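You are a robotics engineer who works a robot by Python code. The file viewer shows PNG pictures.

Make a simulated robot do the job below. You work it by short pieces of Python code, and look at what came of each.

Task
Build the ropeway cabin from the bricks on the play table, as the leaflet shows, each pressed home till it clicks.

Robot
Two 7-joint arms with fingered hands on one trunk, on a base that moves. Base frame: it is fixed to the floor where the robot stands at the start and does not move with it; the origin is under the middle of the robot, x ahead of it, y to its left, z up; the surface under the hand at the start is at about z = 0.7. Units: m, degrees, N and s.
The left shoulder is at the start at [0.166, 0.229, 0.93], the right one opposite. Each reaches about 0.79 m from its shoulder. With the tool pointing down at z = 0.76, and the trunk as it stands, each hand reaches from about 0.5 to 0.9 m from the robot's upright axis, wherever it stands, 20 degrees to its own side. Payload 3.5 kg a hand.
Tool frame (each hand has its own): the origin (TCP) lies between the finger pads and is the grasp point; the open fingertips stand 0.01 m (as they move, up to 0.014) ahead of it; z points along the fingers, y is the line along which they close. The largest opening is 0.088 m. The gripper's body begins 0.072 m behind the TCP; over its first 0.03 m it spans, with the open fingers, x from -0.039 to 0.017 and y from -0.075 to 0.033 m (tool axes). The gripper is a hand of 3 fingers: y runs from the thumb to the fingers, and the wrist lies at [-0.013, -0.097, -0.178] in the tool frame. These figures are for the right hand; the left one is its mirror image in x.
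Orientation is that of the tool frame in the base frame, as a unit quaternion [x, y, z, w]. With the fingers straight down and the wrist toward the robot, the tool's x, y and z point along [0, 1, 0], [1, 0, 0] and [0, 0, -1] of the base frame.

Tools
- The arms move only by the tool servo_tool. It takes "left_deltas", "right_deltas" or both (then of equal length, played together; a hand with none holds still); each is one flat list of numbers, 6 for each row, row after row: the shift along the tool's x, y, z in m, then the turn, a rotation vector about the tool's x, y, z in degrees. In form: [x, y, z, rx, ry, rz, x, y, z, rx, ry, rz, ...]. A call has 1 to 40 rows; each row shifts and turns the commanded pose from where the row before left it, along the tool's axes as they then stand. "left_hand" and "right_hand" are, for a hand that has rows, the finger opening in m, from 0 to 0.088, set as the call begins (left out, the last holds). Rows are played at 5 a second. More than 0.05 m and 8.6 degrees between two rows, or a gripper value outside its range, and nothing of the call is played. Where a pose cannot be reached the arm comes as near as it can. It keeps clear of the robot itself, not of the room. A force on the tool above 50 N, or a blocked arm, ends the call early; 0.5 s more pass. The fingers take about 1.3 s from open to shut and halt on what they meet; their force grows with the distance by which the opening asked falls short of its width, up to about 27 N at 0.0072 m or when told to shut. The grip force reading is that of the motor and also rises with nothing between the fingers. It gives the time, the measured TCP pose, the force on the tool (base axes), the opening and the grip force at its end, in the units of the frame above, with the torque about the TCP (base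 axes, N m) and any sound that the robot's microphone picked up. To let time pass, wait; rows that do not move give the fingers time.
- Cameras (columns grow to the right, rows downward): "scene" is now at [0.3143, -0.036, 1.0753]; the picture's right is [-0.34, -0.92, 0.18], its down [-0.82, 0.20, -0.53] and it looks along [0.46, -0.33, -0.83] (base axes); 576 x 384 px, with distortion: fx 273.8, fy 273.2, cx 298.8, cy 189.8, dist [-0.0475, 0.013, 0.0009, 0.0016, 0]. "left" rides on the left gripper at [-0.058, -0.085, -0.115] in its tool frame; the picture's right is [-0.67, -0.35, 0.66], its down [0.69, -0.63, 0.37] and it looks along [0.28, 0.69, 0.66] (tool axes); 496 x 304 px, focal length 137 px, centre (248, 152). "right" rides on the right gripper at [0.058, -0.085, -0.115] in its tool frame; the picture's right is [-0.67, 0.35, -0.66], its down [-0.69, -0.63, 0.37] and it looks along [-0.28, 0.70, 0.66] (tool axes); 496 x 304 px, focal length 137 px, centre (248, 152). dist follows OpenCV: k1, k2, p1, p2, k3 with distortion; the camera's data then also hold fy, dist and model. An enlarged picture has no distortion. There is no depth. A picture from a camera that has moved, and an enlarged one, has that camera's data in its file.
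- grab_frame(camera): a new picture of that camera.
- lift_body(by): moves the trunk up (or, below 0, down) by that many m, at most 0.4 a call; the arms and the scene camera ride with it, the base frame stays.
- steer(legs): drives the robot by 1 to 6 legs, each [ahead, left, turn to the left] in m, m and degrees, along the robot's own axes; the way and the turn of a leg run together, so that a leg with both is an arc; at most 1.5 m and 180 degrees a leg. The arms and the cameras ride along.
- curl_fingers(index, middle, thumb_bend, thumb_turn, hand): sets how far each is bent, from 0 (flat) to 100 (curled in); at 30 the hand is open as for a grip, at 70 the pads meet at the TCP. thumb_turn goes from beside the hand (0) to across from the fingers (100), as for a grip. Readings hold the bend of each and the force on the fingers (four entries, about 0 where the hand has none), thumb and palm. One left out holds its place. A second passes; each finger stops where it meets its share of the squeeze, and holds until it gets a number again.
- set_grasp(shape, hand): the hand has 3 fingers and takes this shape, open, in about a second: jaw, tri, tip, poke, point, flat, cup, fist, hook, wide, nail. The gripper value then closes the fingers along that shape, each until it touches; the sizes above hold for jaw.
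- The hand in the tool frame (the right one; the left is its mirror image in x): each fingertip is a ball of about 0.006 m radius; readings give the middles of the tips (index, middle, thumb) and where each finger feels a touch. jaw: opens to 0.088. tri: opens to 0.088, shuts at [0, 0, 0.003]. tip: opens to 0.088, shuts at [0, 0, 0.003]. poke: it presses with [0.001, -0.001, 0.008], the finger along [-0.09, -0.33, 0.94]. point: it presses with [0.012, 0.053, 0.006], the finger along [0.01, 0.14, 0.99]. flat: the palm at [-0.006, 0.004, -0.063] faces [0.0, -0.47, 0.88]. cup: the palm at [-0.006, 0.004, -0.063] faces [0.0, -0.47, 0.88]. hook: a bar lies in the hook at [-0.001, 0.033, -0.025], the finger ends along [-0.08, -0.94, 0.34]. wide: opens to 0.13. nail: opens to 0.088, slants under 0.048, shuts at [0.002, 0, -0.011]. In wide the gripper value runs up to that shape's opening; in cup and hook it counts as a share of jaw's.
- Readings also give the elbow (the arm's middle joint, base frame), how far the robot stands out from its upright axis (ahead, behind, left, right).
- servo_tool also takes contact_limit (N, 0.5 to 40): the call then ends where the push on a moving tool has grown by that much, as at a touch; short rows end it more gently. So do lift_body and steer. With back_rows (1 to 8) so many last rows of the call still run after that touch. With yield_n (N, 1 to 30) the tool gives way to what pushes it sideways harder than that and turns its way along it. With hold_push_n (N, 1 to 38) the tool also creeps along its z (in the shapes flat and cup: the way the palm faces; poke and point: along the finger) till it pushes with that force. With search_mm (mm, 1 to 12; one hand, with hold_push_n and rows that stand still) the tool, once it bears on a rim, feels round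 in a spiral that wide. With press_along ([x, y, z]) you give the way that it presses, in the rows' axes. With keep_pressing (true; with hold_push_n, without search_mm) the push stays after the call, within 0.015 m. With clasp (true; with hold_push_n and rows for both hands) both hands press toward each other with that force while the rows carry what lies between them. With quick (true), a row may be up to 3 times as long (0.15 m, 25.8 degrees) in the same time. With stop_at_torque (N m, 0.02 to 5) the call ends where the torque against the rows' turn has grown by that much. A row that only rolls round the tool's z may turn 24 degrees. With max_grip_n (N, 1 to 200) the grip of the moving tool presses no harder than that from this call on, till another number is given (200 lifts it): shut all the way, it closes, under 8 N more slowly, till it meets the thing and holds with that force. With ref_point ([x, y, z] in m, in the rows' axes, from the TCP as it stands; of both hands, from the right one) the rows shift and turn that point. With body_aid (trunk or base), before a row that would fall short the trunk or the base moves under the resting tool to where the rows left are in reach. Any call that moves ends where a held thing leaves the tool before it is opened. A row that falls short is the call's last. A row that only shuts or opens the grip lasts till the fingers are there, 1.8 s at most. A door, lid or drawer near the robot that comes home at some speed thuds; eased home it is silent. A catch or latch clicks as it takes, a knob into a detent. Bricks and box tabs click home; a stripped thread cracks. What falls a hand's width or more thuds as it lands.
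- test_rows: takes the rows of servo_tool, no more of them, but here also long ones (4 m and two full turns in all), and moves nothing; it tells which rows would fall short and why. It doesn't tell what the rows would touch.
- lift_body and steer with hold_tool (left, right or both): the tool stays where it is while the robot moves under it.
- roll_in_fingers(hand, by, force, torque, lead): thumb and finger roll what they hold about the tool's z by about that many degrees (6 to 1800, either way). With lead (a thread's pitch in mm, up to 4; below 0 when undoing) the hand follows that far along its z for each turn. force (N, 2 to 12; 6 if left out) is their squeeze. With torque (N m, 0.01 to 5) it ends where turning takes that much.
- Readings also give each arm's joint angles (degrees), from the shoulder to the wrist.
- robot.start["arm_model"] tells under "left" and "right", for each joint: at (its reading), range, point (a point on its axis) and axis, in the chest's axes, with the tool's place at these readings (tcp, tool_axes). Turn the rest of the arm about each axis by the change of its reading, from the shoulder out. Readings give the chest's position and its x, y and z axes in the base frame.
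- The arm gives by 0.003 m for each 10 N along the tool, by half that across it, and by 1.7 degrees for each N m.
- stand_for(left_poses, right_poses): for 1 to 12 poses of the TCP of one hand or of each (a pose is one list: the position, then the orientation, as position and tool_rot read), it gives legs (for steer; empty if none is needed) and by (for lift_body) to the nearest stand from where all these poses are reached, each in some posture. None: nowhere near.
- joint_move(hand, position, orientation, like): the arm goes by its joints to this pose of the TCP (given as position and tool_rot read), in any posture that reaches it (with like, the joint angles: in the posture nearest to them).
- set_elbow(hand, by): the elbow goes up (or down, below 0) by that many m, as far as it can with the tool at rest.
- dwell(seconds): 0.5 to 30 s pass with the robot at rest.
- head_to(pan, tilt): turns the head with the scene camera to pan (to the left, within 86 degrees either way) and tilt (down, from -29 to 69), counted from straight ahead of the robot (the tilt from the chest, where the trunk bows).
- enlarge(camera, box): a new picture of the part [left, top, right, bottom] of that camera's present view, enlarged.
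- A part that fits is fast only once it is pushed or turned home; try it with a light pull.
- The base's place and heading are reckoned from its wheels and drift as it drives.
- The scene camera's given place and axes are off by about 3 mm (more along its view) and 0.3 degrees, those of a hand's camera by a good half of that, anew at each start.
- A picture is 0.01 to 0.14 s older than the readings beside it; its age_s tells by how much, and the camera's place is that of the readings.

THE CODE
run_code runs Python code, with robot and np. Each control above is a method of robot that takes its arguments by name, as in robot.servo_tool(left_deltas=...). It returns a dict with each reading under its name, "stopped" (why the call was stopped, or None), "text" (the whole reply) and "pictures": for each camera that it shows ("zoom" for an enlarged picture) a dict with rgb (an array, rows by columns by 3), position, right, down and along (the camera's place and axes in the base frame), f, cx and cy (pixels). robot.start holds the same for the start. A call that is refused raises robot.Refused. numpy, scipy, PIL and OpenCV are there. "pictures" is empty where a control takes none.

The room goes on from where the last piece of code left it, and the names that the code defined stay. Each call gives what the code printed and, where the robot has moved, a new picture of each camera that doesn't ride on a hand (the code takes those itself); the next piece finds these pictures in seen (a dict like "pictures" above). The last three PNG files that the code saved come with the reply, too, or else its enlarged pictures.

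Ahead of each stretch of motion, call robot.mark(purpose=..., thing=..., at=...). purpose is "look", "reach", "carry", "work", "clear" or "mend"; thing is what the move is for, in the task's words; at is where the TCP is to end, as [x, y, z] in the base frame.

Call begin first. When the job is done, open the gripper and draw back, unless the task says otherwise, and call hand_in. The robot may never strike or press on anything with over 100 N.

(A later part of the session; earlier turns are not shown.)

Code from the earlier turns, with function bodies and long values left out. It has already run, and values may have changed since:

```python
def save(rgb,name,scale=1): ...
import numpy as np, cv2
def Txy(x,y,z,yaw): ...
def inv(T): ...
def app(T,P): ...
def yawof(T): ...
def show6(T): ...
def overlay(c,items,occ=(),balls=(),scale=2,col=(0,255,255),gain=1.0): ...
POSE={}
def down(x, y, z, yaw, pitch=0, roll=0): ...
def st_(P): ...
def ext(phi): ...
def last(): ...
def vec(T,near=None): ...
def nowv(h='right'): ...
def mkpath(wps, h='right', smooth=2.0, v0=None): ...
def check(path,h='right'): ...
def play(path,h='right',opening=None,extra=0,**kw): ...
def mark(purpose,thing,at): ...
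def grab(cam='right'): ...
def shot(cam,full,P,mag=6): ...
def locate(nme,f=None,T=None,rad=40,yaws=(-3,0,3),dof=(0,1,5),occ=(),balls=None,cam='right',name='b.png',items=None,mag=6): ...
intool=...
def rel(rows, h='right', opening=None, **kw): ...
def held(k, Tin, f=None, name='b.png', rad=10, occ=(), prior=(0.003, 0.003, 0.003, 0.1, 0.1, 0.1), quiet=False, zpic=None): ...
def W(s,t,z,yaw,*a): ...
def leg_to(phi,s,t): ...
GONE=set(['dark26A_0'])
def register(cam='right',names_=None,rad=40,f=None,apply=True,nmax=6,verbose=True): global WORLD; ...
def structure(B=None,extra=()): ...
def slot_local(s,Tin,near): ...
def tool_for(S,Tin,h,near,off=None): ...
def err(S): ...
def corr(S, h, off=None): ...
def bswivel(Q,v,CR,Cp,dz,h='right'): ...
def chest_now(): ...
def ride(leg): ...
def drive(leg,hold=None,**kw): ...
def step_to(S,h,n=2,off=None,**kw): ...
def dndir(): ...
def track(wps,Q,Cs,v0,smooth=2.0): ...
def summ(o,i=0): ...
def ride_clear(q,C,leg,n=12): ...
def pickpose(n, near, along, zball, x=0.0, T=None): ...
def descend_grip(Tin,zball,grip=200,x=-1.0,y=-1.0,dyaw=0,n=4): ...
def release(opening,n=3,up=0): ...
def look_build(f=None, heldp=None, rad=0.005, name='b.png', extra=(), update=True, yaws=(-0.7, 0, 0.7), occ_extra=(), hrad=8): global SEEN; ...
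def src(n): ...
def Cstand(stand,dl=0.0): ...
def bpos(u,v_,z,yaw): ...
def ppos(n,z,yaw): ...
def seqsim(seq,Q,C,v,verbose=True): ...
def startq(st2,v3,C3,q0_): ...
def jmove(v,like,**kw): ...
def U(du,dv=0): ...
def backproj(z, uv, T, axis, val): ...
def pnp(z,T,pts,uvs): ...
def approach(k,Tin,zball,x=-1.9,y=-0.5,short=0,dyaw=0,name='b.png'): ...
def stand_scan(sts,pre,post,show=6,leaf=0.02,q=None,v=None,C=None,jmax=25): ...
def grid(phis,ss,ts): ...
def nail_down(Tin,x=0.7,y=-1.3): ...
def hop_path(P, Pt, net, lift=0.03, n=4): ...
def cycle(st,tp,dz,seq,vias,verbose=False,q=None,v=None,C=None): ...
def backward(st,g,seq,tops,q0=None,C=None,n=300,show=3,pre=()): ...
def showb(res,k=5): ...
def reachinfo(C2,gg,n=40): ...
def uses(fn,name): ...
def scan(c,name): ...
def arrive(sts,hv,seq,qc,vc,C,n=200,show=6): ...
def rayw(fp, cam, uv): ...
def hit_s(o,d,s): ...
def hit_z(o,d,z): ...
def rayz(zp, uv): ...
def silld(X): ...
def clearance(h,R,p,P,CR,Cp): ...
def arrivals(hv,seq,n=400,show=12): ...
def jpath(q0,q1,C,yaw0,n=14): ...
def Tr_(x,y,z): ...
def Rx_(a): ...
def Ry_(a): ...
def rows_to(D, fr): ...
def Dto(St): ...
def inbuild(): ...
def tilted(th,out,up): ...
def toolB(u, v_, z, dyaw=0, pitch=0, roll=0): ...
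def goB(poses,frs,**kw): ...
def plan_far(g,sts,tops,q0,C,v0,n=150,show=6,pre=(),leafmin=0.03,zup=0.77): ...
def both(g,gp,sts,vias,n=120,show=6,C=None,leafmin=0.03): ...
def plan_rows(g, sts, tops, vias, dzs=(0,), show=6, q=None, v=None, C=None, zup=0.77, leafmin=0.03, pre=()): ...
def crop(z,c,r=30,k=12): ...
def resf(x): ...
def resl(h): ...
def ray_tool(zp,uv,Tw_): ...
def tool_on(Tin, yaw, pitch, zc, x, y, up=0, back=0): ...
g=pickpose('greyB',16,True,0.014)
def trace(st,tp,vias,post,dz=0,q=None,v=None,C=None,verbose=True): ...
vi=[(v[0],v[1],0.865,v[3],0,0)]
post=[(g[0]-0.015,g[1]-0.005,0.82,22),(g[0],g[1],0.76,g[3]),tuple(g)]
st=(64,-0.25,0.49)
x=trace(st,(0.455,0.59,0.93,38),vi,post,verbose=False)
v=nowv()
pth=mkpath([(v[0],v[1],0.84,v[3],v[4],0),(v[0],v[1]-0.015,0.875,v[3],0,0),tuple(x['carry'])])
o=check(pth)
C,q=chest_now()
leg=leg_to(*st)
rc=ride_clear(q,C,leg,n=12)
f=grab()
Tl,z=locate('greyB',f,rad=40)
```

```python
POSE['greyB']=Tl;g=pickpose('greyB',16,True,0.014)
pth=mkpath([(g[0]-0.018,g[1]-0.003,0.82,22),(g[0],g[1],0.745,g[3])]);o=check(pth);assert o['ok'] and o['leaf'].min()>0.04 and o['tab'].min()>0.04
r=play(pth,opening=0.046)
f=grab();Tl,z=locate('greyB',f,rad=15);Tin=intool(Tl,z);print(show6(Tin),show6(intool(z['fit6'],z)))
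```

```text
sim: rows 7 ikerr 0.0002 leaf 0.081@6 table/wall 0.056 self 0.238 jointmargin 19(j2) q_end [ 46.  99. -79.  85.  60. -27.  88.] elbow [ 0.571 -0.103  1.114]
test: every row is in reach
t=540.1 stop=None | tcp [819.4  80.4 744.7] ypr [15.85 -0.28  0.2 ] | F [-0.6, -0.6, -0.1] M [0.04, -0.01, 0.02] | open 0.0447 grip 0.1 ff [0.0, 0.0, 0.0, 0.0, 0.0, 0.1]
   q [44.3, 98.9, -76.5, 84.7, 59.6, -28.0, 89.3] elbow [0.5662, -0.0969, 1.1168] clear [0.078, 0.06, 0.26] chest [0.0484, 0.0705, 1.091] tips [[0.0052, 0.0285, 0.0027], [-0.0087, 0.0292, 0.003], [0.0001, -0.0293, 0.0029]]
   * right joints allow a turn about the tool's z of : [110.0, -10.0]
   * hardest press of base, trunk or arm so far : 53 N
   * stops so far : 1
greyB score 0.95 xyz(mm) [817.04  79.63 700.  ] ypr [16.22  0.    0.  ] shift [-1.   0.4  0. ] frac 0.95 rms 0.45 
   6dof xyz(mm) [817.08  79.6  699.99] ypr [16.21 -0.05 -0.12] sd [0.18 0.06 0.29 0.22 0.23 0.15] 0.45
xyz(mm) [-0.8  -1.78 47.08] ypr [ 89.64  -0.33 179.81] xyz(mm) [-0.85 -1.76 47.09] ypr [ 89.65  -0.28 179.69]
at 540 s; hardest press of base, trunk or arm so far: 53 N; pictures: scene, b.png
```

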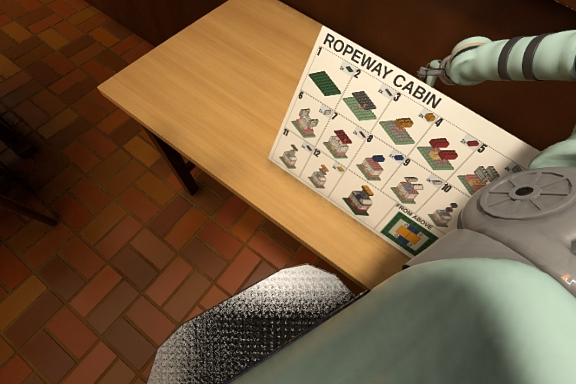

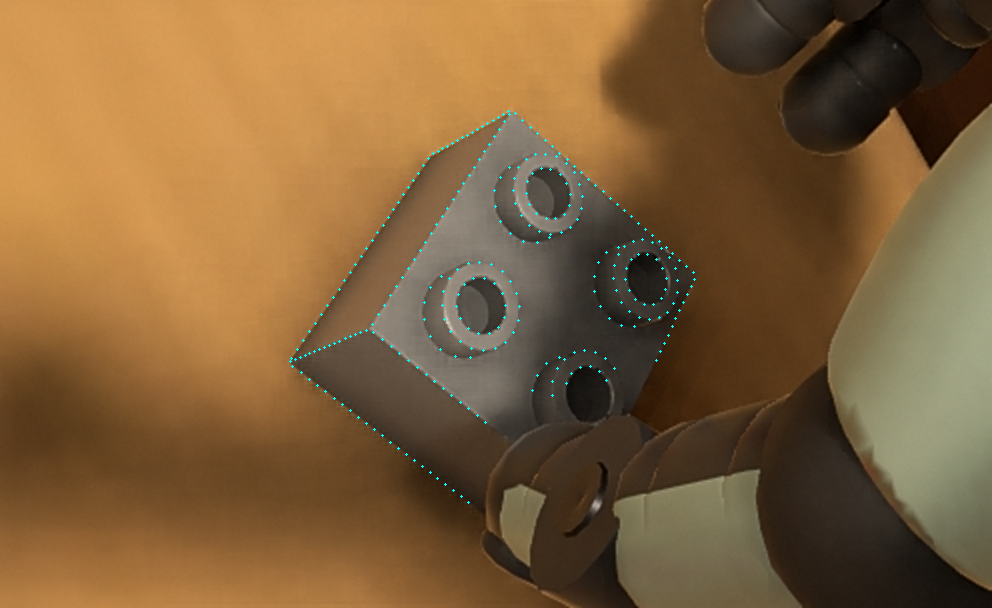

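```python
Tin=descend_grip(Tin,13,grip=12,x=-1.0,y=-0.8,n=3)
Tin,z=held('b22',Tin);print(last().get('right_touch'))
v=nowv();lift=[(v[0],v[1],0.76,v[3]),(v[0]-0.018,v[1]-0.003,0.82,22),W(0.455,0.59,0.93,38)]
S=slot_local('g2',Tin,11);tv=tool_for(S,Tin,0.016,11);print(show6(S),tv)
post=[bpos(60,10,185,11),tuple(tv),bpos(0,0,128,10.5),bpos(0,0,185,10.5)]
res=stand_scan(grid((20,25,30),(-0.39,-0.42,-0.45),(0.24,0.28,0.32)),lift,post,leaf=0.025,jmax=35)
```

```text
t=541.2 stop=None | tcp [816.3  80.4 714. ] ypr [15.85 -0.28  0.2 ] | F [0.3, -0.6, -0.4] M [0.01, 0.0, 0.01] | open 0.0447 grip 0.0 ff [0.0, 0.0, 0.0, 0.0, 0.1, 0.0]
   q [41.5, 94.5, -75.6, 81.3, 53.7, -26.6, 93.6] elbow [0.5683, -0.0899, 1.095] clear [0.06, 0.06, 0.26] chest [0.0483, 0.0705, 1.091] tips [[0.0052, 0.0285, 0.0027], [-0.0087, 0.0292, 0.003], [0.0001, -0.0293, 0.0029]]
   * right joints allow a turn about the tool's z of : [110.0, -10.0]
   * hardest press of base, trunk or arm so far : 53 N
   * stops so far : 1
t=542.9 stop=None | tcp [816.3  80.3 714.1] ypr [15.85 -0.28  0.2 ] | F [-0.2, -1.6, 0.5] M [0.0, -0.04, 0.03] | open 0.0261 grip 12.3 ff [6.5, 4.4, 0.0, 0.0, 11.0, 0.0]
   q [41.5, 94.6, -75.6, 81.3, 53.7, -26.6, 93.6] elbow [0.5683, -0.0899, 1.095] clear [0.06, 0.06, 0.26] chest [0.0483, 0.0705, 1.091] tips [[0.0059, 0.0192, 0.0022], [-0.0091, 0.0188, 0.0025], [-0.0009, -0.0196, 0.0028]]
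   * left_mean force : [-0.09, -0.1, -0.03]
   * right_mean force : [0.09, -0.03, 0.28]
   * right_touch : [[0.0053, 0.015, 0.0032], [-0.0084, 0.0147, 0.003], [0.0, -0.0165, 0.0028]]
   * right joints allow a turn about the tool's z of : [110.0, -10.0]
   * hardest press of base, trunk or arm so far : 53 N
   * stops so far : 1
held b22 xyz(mm) [-0.81 -1.05 15.79] ypr [ 90.49  -0.56 179.42] sd [0.25 0.07 0.31 0.21 0.26 0.17] frac 0.94 rms 0.57
[[0.0053, 0.015, 0.0032], [-0.0084, 0.0147, 0.003], [0.0, -0.0165, 0.0028]]
xyz(mm) [  0.    0.  115.2] ypr [90.  0.  0.] [ 0.40993546 -0.19827414  0.84700436 11.42351683 -0.56977928  0.5743883 ]
pre err 0.000 leaf 0.066 self 0.234 wall 0.051 mar 16 j4 36 jump 17 q [ 56. 131. -76. 108. 114. -27.  23.] elbow z 1.24
27 ok of 27
  0.057 (20, -0.45, 0.32) [-2.700e-01  1.000e-02 -4.556e+01] [0.079 0.057 0.031] [ 0.116 -0.112  0.93 ] 
      err 0.001 leaf 0.071 self 0.234 wall 0.198 mar 16 j4 25 jump 13 q [ 68.  69. -53. 116.  78. -90.  93.] elbow z 1.06
  0.057 (20, -0.42, 0.32) [-2.500e-01 -1.000e-02 -4.556e+01] [0.083 0.057 0.031] [ 0.146 -0.112  0.93 ] 
      err 0.001 leaf 0.071 self 0.234 wall 0.197 mar 16 j4 20 jump 13 q [ 67.  71. -53. 122.  78. -94.  99.] elbow z 1.06
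  0.057 (25, -0.45, 0.32) [-2.700e-01  2.000e-02 -4.056e+01] [0.078 0.057 0.031] [ 0.152 -0.061  0.93 ] 
      err 0.001 leaf 0.071 self 0.234 wall 0.197 mar 16 j4 24 jump 13 q [ 64.  78. -51. 120.  78. -87.  95.] elbow z 1.07
  0.057 (20, -0.39, 0.32) [-2.200e-01 -3.000e-02 -4.556e+01] [0.087 0.057 0.031] [ 0.176 -0.112  0.93 ] 
      err 0.001 leaf 0.071 self 0.215 wall 0.197 mar 16 j4 15 jump 14 q [ 66.  71. -53. 129.  79. -98. 106.] elbow z 1.06
  0.057 (25, -0.42, 0.32) [ -0.24   0.   -40.56] [0.082 0.057 0.031] [ 0.182 -0.061  0.93 ] 
      err 0.001 leaf 0.071 self 0.234 wall 0.197 mar 16 j4 17 jump 14 q [ 62.  79. -51. 127.  78. -91. 101.] elbow z 1.07
  0.057 (20, -0.45, 0.28) [-3.000e-01 -2.000e-02 -4.556e+01] [0.081 0.057 0.031] [ 0.116 -0.152  0.93 ] 
      err 0.001 leaf 0.071 self 0.229 wall 0.197 mar 16 j4 24 jump 13 q [ 72.  62. -55. 112.  77. -95.  97.] elbow z 1.04
at 543 s; hardest press of base, trunk or arm so far: 53 N; pictures: scene, b.png
```

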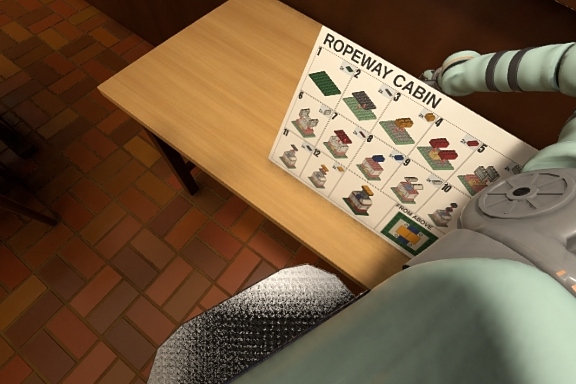

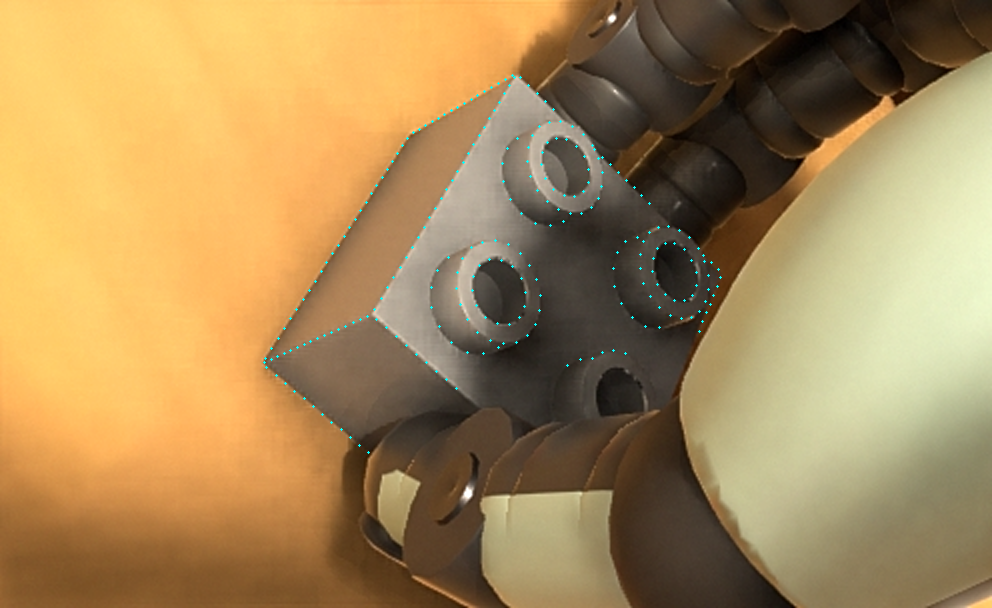

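```python
GONE.add('greyB') if isinstance(GONE,set) else GONE.append('greyB')
st=(25,-0.42,0.30)
mark('carry','grey 2x2 brick',tv[:3])
pth=mkpath(lift);o=check(pth);assert o['ok'] and o['leaf'].min()>0.04 and o['tab'].min()>0.04
r=play(pth);assert r['right_opening']>0.02 and not r['stopped']
C,q=chest_now();leg=leg_to(*st);rc=ride_clear(q,C,leg,n=12);print(rc);assert rc[0]>0.04 and rc[1]>0.04 and rc[2]>0.02
r=drive(leg)
f=grab();register(f=f);Tin,z=held('b22',Tin,f,name=None)
fs=grab('scene');zs_=shot('scene',fs,app(POSE['base'],np.array([[-70,-50,0],[70,-50,0],[-70,50,0],[70,50,0],[0,0,130]])/1000))
save(overlay(zs_,structure(POSE['base']),(),())['rgb'],'a.png')
```

```text
sim: rows 8 ikerr 0.0002 leaf 0.066@0 table/wall 0.051 self 0.234 jointmargin 16(j2) q_end [ 56. 131. -76. 108. 114. -28.  23.] elbow [ 0.481 -0.175  1.238]
test: every row is in reach
t=544.9 stop=None | tcp [748.4  59.2 930. ] ypr [3.819e+01 2.600e-01 1.000e-02] | F [0.3, -0.5, 0.1] M [0.04, -0.01, 0.02] | open 0.0260 grip 11.6 ff [6.3, 4.3, 0.1, 0.1, 10.9, 0.0]
   q [58.7, 130.7, -78.4, 107.6, 112.8, -28.4, 24.4] elbow [0.4803, -0.1678, 1.2416] clear [0.098, 0.054, 0.235] chest [0.0485, 0.0701, 1.0917] tips [[0.0059, 0.0192, 0.0022], [-0.0091, 0.0188, 0.0025], [0.0002, -0.0191, 0.0018]]
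   * right_touch : [[0.0062, 0.0149, 0.0028], [-0.0085, 0.0145, 0.0025], [-0.0006, -0.0174, 0.0033]]
   * right joints allow a turn about the tool's z of : [0.0, 0.0]
   * hardest press of base, trunk or arm so far : 53 N
   * stops so far : 1
[0.077 0.054 0.031]
t=547.8 stop=None | tcp [ 390.6 -579.   931. ] ypr [-2.84  0.32 -0.  ] | F [-0.7, 0.2, -0.4] M [0.0, -0.02, 0.0] | open 0.0262 grip 12.1 ff [7.0, 4.2, 0.0, 0.1, 11.1, 0.0]
   q [58.7, 130.6, -78.4, 107.5, 112.9, -28.5, 24.4] elbow [0.0423, -0.5858, 1.2385] clear [0.439, 0.323, 0.235] chest [-0.1289, -0.1198, 1.0914] tips [[0.005, 0.0181, 0.0032], [-0.0088, 0.0183, 0.0023], [-0.0001, -0.0214, 0.0036]]
   * right_touch : [[0.0058, 0.0148, 0.0036], [-0.0087, 0.015, 0.0028], [-0.0001, -0.0173, 0.0031]]
   * hardest press of base, trunk or arm so far : 53 N
   * stops so far : 1
   stand [24.456 -0.427  0.305]
reg [('tileA', 1.16, 0.94, [-3.1, 5.6], 0.14), ('tileB', 1.13, 0.96, [-3.4, 6.3], -0.7), ('red22', 0.93, 0.95, [-3.1, 5.8], 0.44), ('black', 0.78, 0.87, [-2.9, 5.8], -0.77), ('grey24', 0.76, 0.9, [-4.2, 6.4], -0.0)]
shift mm [-3.3  6. ] yaw 0.07 resid 0.9
held b22 xyz(mm) [-0.72 -1.2  15.51] ypr [  91.23   -0.5  -179.94] sd [0.2  0.14 0.28 0.23 0.29 0.14] frac 0.98 rms 0.69
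at 548 s; hardest press of base, trunk or arm so far: 53 N; pictures: scene, a.png
```

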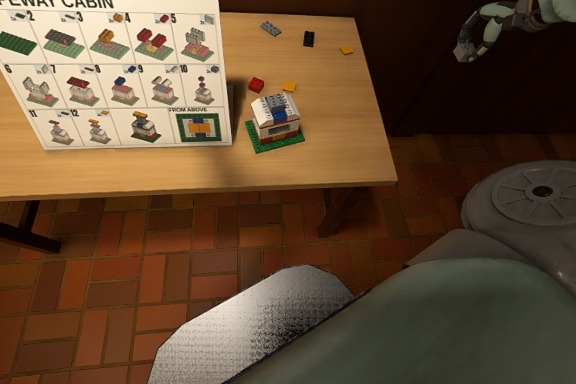

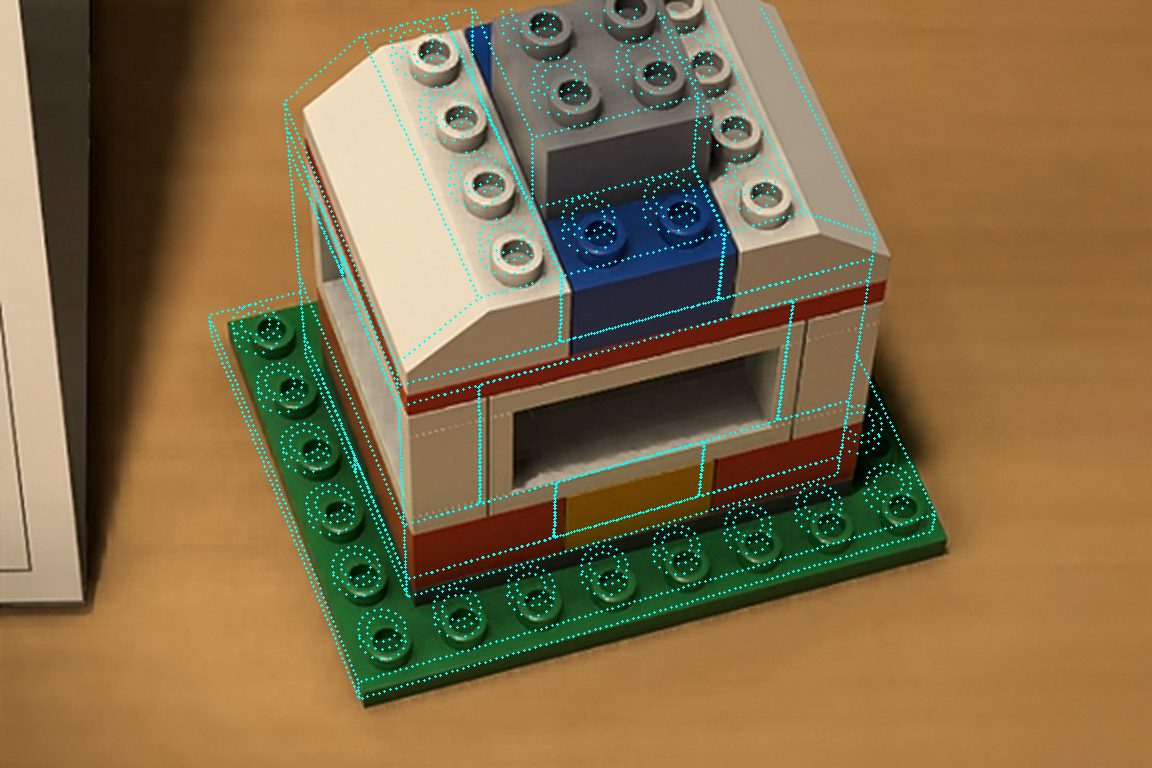

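```python
POSE['base']=Txy(POSE['base'][0,3]-0.0035,POSE['base'][1,3]-0.002,0.7,yawof(POSE['base'])-1.0)
S=slot_local('g2',Tin,11);tv=tool_for(S,Tin,0.016,11);print(tv)
pth=mkpath([bpos(60,5,185,10),tuple(tv)]);o=check(pth);assert o['ok'] and o['leaf'].min()>0.03
r=play(pth)
_=look_build(grab(),heldp=('b22',Tin),rad=0.007,hrad=5,yaws=(-1.5,-0.7,0,0.7,1.5));err(S)
```

```text
[ 0.40659337 -0.20015608  0.84671472 11.16385794 -0.50106049 -0.06993532]
sim: rows 11 ikerr 0.0002 leaf 0.071@10 table/wall 0.193 self 0.235 jointmargin 17(j2) q_end [ 63.  73. -58. 123.  69. -89. 104.] elbow [ 0.245 -0.509  1.053]
test: every row is in reach
t=551.1 stop=None | tcp [ 405.6 -200.8  842.5] ypr [10.97 -0.57  0.02] | F [0.3, -0.1, 0.3] M [0.01, -0.04, 0.0] | open 0.0248 grip 12.1 ff [6.9, 4.5, 0.1, 0.1, 11.3, 0.1]
   q [65.2, 74.2, -60.2, 124.6, 68.7, -87.9, 105.1] elbow [0.2436, -0.497, 1.0604] clear [0.072, 0.189, 0.244] chest [-0.1262, -0.1191, 1.089] tips [[0.005, 0.0181, 0.0032], [-0.0076, 0.0181, 0.0041], [-0.0001, -0.0214, 0.0036]]
   * right_touch : [[0.0047, 0.0149, 0.0025], [-0.0078, 0.0153, 0.0029], [-0.0005, -0.0176, 0.0034]]
   * right joints allow a turn about the tool's z of : [50.0, -160.0]
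   * hardest press of base, trunk or arm so far : 53 N
   * stops so far : 1
held b22 xyz(mm) [-0.45 -1.57 15.64] ypr [  90.12   -1.17 -178.26] sd [0.29 0.1  0.35 0.2  0.28 0.17] frac 1.0 rms 0.59
build score 1.09 xyz(mm) [ 405.02 -201.58  699.73] ypr [-8.087e+01  6.000e-02 -1.100e-01] moved [-0.7 -0.5 -0.3] sd [0.06 0.04 0.12 0.03 0.03 0.03] frac 0.96 rms 0.77
off slot: u -0.22 v -0.78 up 14.31 mm | tilt about u -0.29 about v 1.76 yaw 1.76 deg
at 551 s; hardest press of base, trunk or arm so far: 53 N; pictures: scene, b.png
```

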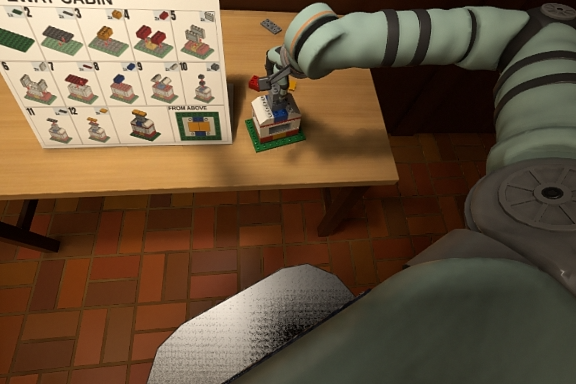

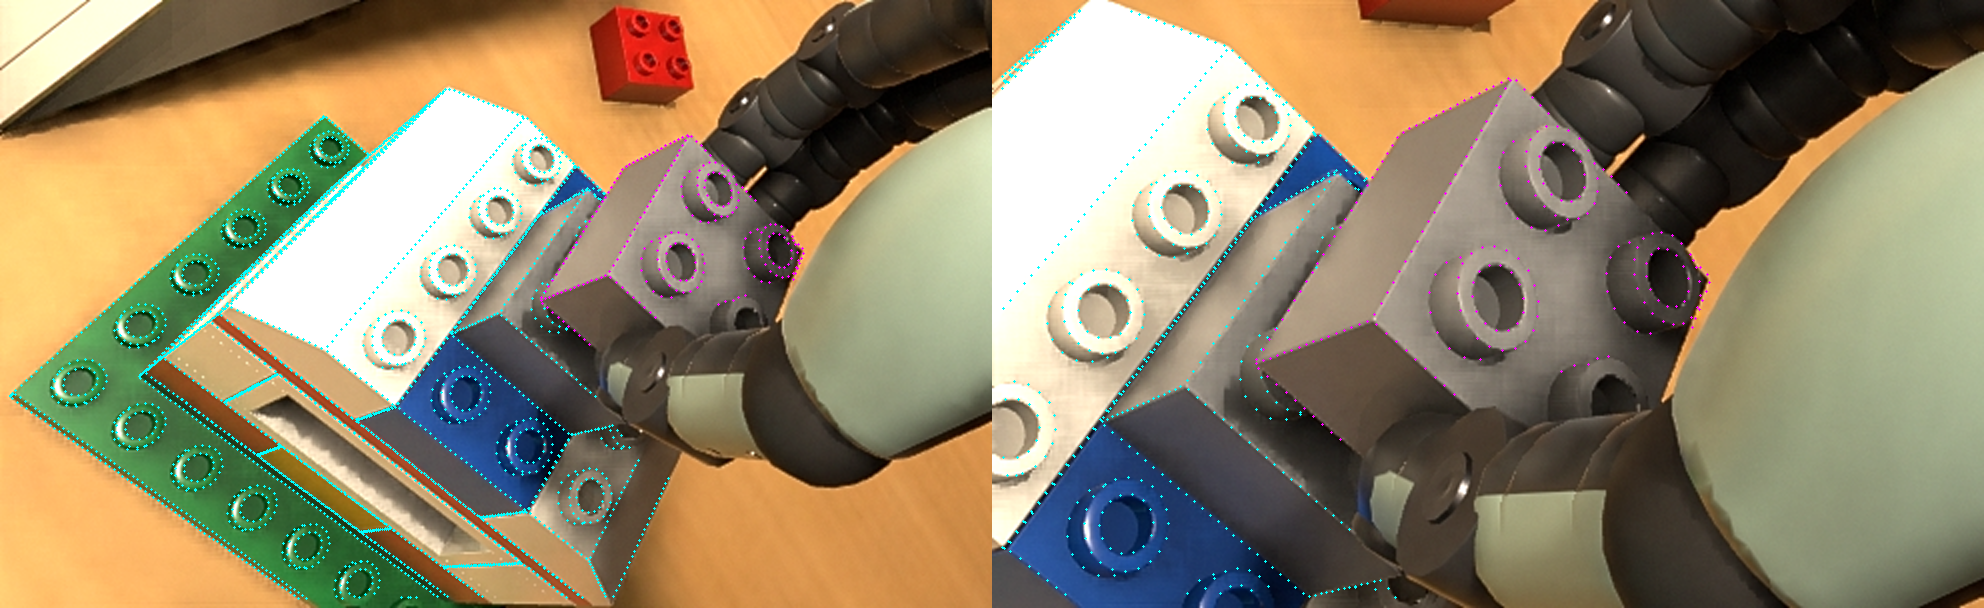

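```python
r=step_to(S,0.0058)
_=look_build(grab(),heldp=('b22',SEEN['Tin']),rad=0.003,hrad=0);err(S)
```

```text
t=552.0 stop=None | tcp [ 407.1 -201.6  837.5] ypr [ 9.32 -0.97 -1.88] | F [0.3, 0.3, -0.8] M [-0.01, -0.01, 0.01] | open 0.0248 grip 11.7 ff [6.7, 4.5, 0.1, 0.1, 11.3, 0.0]
   q [65.7, 72.4, -61.4, 124.0, 68.3, -92.0, 108.1] elbow [0.254, -0.4917, 1.0543] clear [0.072, 0.184, 0.243] chest [-0.1261, -0.1191, 1.089] tips [[0.005, 0.0181, 0.0032], [-0.0076, 0.0181, 0.0041], [-0.0001, -0.0214, 0.0036]]
   * right_touch : [[0.0051, 0.0148, 0.0028], [-0.0081, 0.0152, 0.004], [0.0, -0.0165, 0.003]]
   * right joints allow a turn about the tool's z of : [40.0, -170.0]
   * hardest press of base, trunk or arm so far : 53 N
   * stops so far : 1
held b22 xyz(mm) [-0.47 -1.42 15.8 ] ypr [  90.12   -1.06 -178.18] sd [0.25 0.1  0.3  0.19 0.26 0.16] frac 0.99 rms 0.57
build score 1.08 xyz(mm) [ 403.84 -202.06  700.07] ypr [-8.084e+01  2.000e-02 -2.300e-01] moved [-1.2 -0.5  0.1] sd [0.06 0.04 0.11 0.03 0.03 0.03] frac 0.94 rms 0.71
off slot: u 1.24 v 1.10 up 7.80 mm | tilt about u 0.14 about v -0.12 yaw 0.04 deg
at 552 s; hardest press of base, trunk or arm so far: 53 N; pictures: scene, b.png
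```

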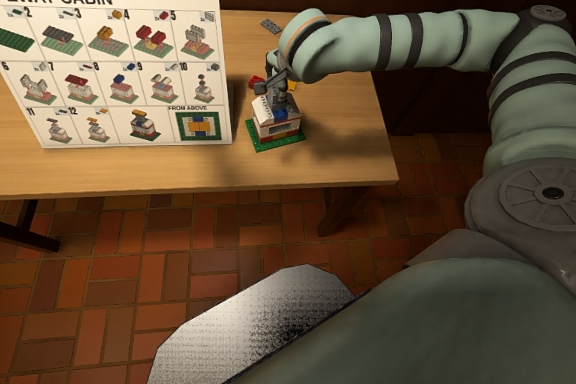

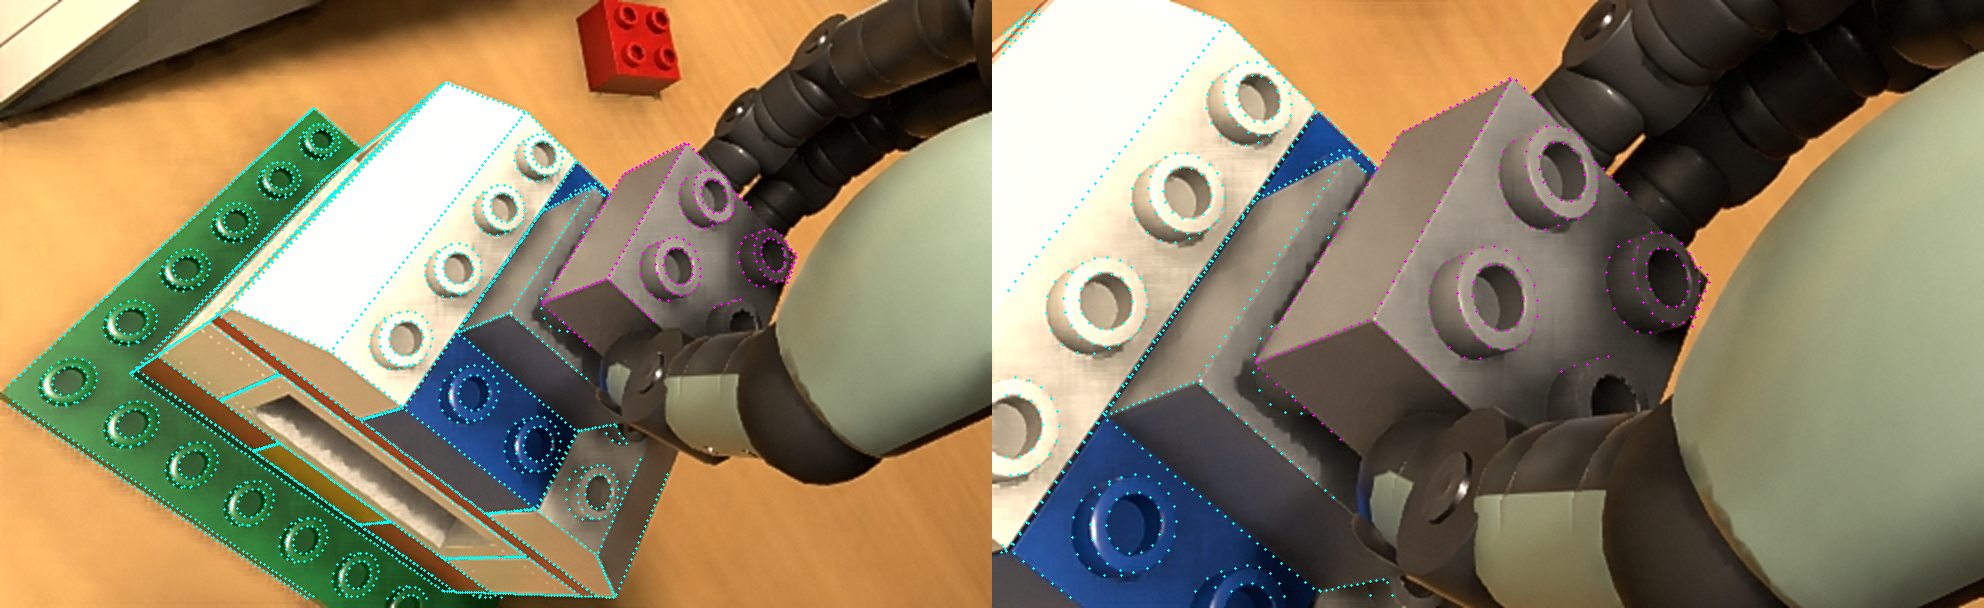

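```python
d=corr(S,0.005);d[3:]=0;r=rel([d*0.7,d*0.3])
_=look_build(grab(),heldp=('b22',SEEN['Tin']),rad=0.003,hrad=0);err(S)
```

```text
t=552.5 stop=None | tcp [ 405.6 -200.6  835.6] ypr [ 9.32 -0.88 -1.95] | F [0.3, -0.4, -0.1] M [0.01, 0.0, -0.02] | open 0.0247 grip 12.1 ff [6.4, 4.4, 0.0, 0.0, 11.0, 0.0]
   q [65.4, 72.1, -61.6, 124.0, 67.8, -92.0, 108.4] elbow [0.2521, -0.4933, 1.0533] clear [0.071, 0.182, 0.242] chest [-0.1261, -0.119, 1.089] tips [[0.0047, 0.0185, 0.0034], [-0.0076, 0.0181, 0.0041], [0.0017, -0.0198, 0.0024]]
   * right_touch : [[0.0045, 0.0156, 0.0033], [-0.0079, 0.0145, 0.0041], [0.0006, -0.0166, 0.003]]
   * right joints allow a turn about the tool's z of : [40.0, -180.0]
   * hardest press of base, trunk or arm so far : 53 N
   * stops so far : 1
held b22 xyz(mm) [ 0.07 -0.98 16.03] ypr [  93.44   -1.09 -178.68] sd [0.24 0.1  0.29 0.18 0.25 0.15] frac 0.99 rms 0.53
build score 1.04 xyz(mm) [ 404.38 -201.27  702.09] ypr [-8.077e+01  8.000e-02 -1.300e-01] moved [0.5 0.8 2.1] sd [0.06 0.04 0.11 0.03 0.03 0.03] frac 0.96 rms 0.7
off slot: u -0.12 v 0.73 up 4.74 mm | tilt about u 0.21 about v -0.65 yaw -3.33 deg
at 553 s; hardest press of base, trunk or arm so far: 53 N; pictures: scene, b.png
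```

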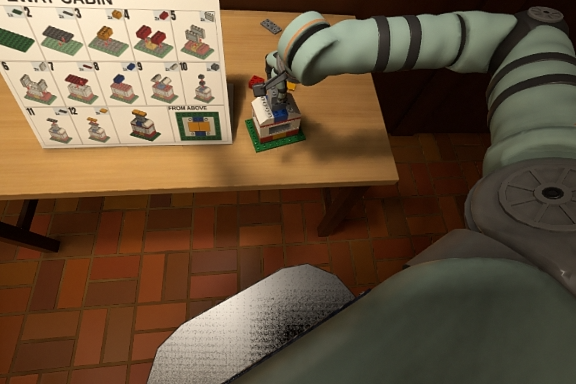

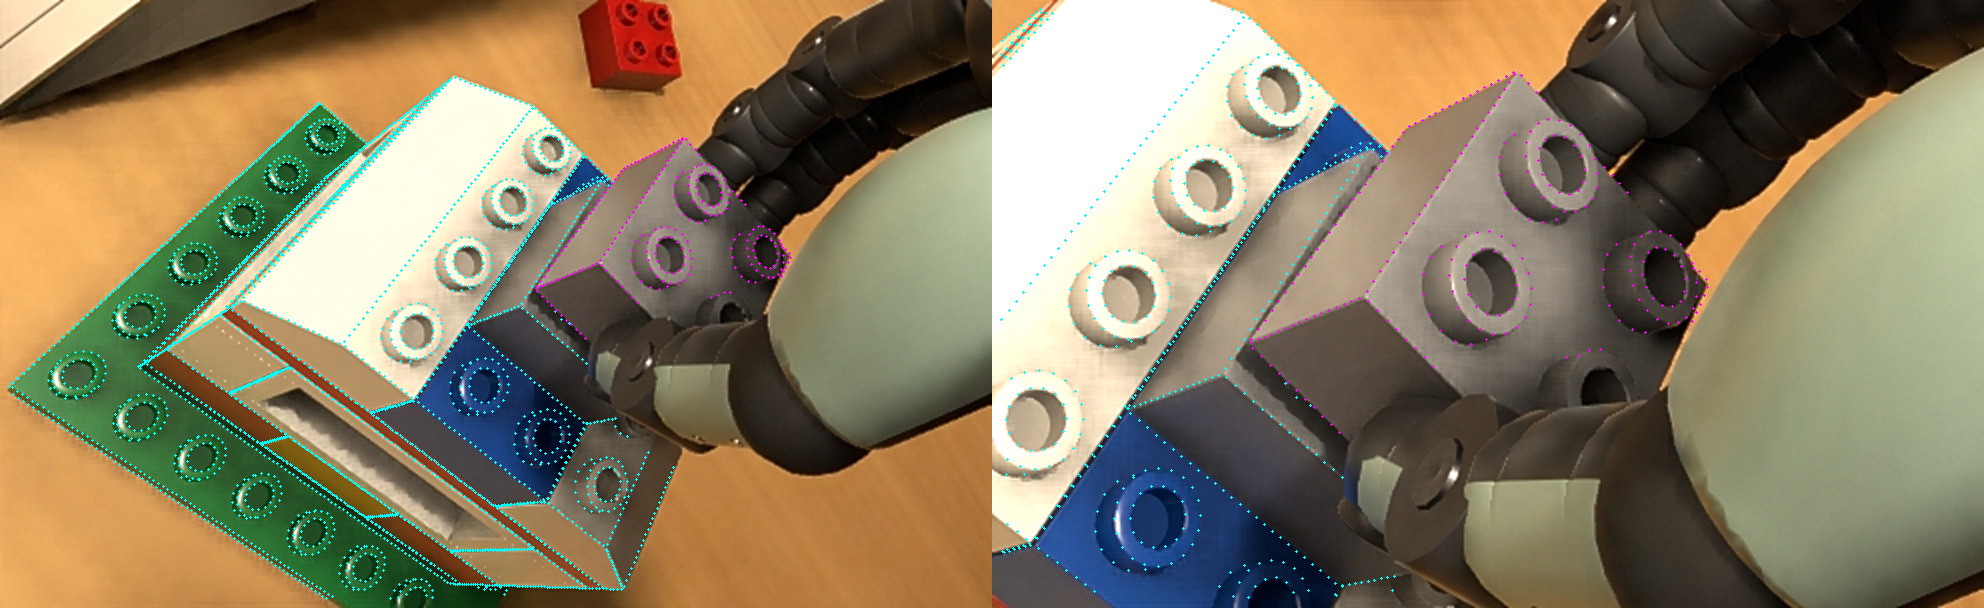

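```python
mark('work','grey 2x2 brick',bpos(0,0,131,0)[:3])
dn=np.r_[dndir(),0,0,0];d=corr(S,0.0047);d[3:5]*=0.5;d[5]*=0.8
r=rel([d,dn*1.5,dn*1.5,dn*1.5])
_=look_build(grab(),heldp=('b22',SEEN['Tin']),rad=0.003,hrad=4);err(S)
```

```text
t=553.4 stop=None | tcp [ 406.4 -199.1  832.7] ypr [12.18 -0.74 -1.31] | F [0.2, -0.7, 4.9] M [0.01, -0.02, 0.01] | open 0.0259 grip 11.7 ff [6.4, 4.9, 0.1, 0.0, 11.7, 0.1]
   q [64.4, 72.9, -61.1, 123.8, 66.7, -88.0, 104.1] elbow [0.2461, -0.4995, 1.0534] clear [0.068, 0.179, 0.243] chest [-0.1266, -0.119, 1.0891] tips [[0.0036, 0.0189, 0.0031], [-0.0076, 0.0181, 0.0041], [0.0014, -0.0199, 0.0025]]
   * right_touch : [[0.0054, 0.0162, 0.0037], [-0.0085, 0.0146, 0.0035], [0.0012, -0.016, 0.0018]]
   * right joints allow a turn about the tool's z of : [40.0, -300.0]
   * hardest press of base, trunk or arm so far : 53 N
   * stops so far : 1
held b22 xyz(mm) [-0.19 -1.09 15.35] ypr [  92.78   -1.88 -178.64] sd [0.25 0.09 0.3  0.2  0.25 0.17] frac 0.97 rms 0.54
build score 1.05 xyz(mm) [ 403.63 -200.56  699.45] ypr [-80.7    0.    -0.21] moved [-0.8  0.7 -0.5] sd [0.06 0.04 0.11 0.03 0.03 0.03] frac 0.96 rms 0.79
off slot: u 0.42 v 0.27 up 3.12 mm | tilt about u -0.89 about v -0.02 yaw -0.03 deg
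at 553 s; hardest press of base, trunk or arm so far: 53 N; pictures: scene, b.png
```

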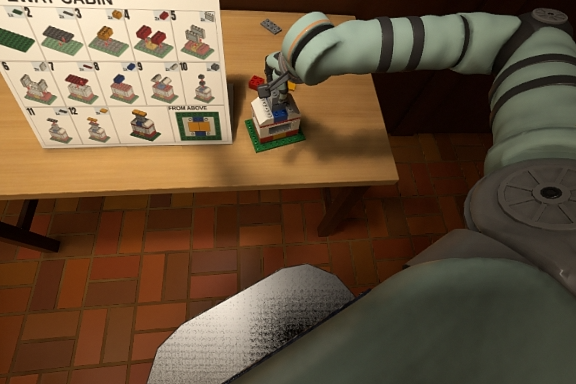

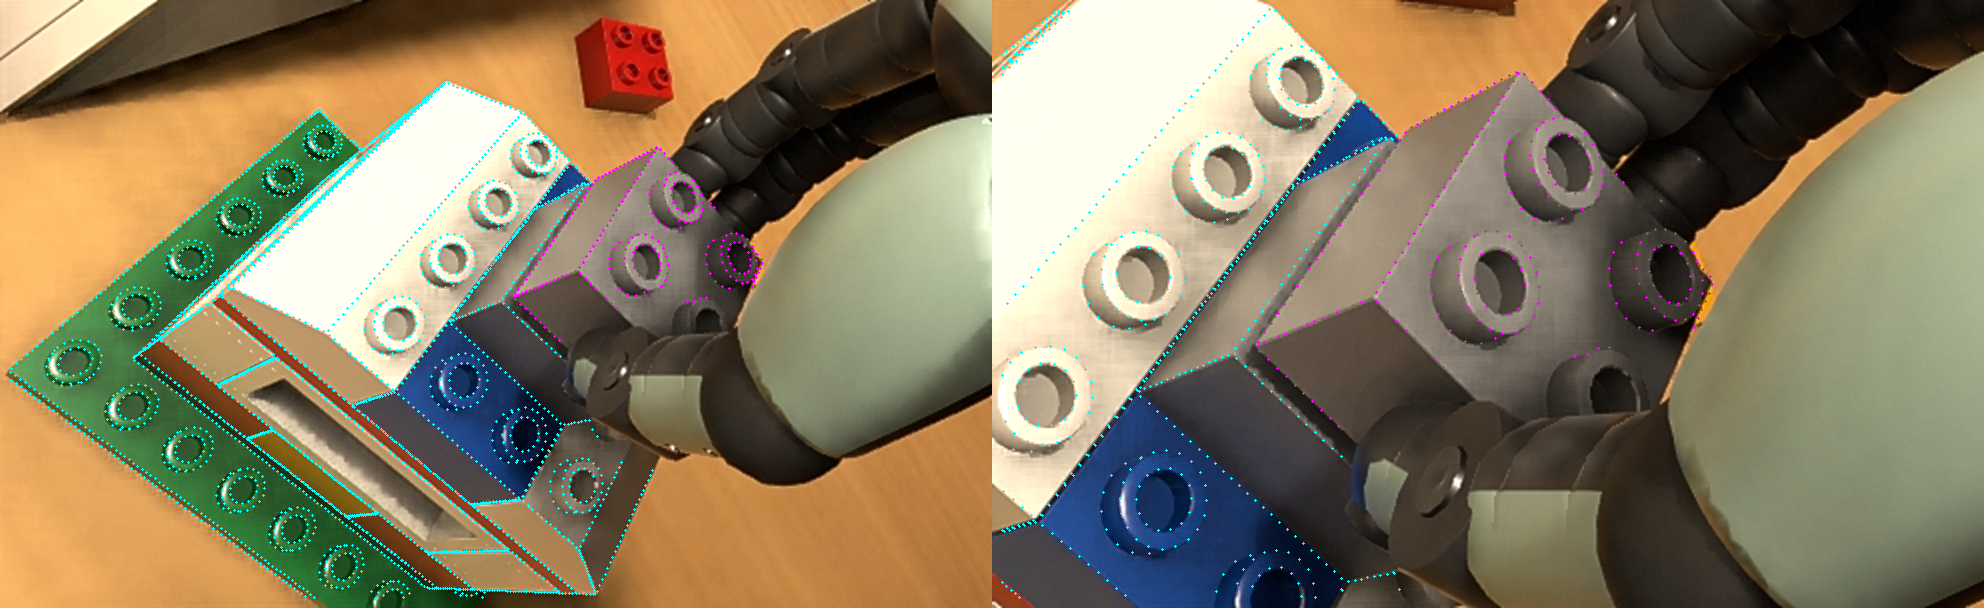

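```python
dn=np.r_[dndir(),0,0,0]
r=rel([dn*2.1]*4,opening=0.0,max_grip_n=16)
_=look_build(grab(),heldp=('b22',SEEN['Tin']),rad=0.003,hrad=4);err(S)
```

```text
t=554.4 stop=None | tcp [ 406.7 -200.1  828.6] ypr [12.1  -0.91 -1.33] | F [-0.2, -1.2, 12.8] M [0.0, 0.02, -0.03] | open 0.0265 grip 15.8 ff [10.1, 6.8, 0.0, 0.1, 17.2, 0.0]
   q [63.8, 72.3, -61.2, 123.1, 65.6, -87.5, 104.0] elbow [0.25, -0.4958, 1.0519] clear [0.068, 0.175, 0.243] chest [-0.1288, -0.118, 1.0869] tips [[0.0043, 0.0174, 0.0028], [-0.0086, 0.0186, 0.003], [0.0001, -0.0205, 0.0023]]
   * right_touch : [[0.0051, 0.0156, 0.0026], [-0.0087, 0.0145, 0.0032], [0.0003, -0.0178, 0.0021]]
   * right joints allow a turn about the tool's z of : [40.0, -300.0]
   * heard : click
   * hardest press of base, trunk or arm so far : 53 N
   * stops so far : 1
held b22 xyz(mm) [-0.25 -2.11 13.44] ypr [  92.64   -1.4  -178.99] sd [0.25 0.09 0.3  0.24 0.24 0.17] frac 0.94 rms 0.61
build score 1.07 xyz(mm) [ 404.01 -201.38  699.19] ypr [-8.065e+01  5.000e-02 -2.900e-01] moved [ 0.4 -0.8 -0.8] sd [0.07 0.04 0.12 0.03 0.03 0.03] frac 0.95 rms 0.79
off slot: u 0.12 v -0.55 up 0.64 mm | tilt about u -0.24 about v -0.33 yaw 0.02 deg
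at 554 s; hardest press of base, trunk or arm so far: 53 N; pictures: scene, b.png
```

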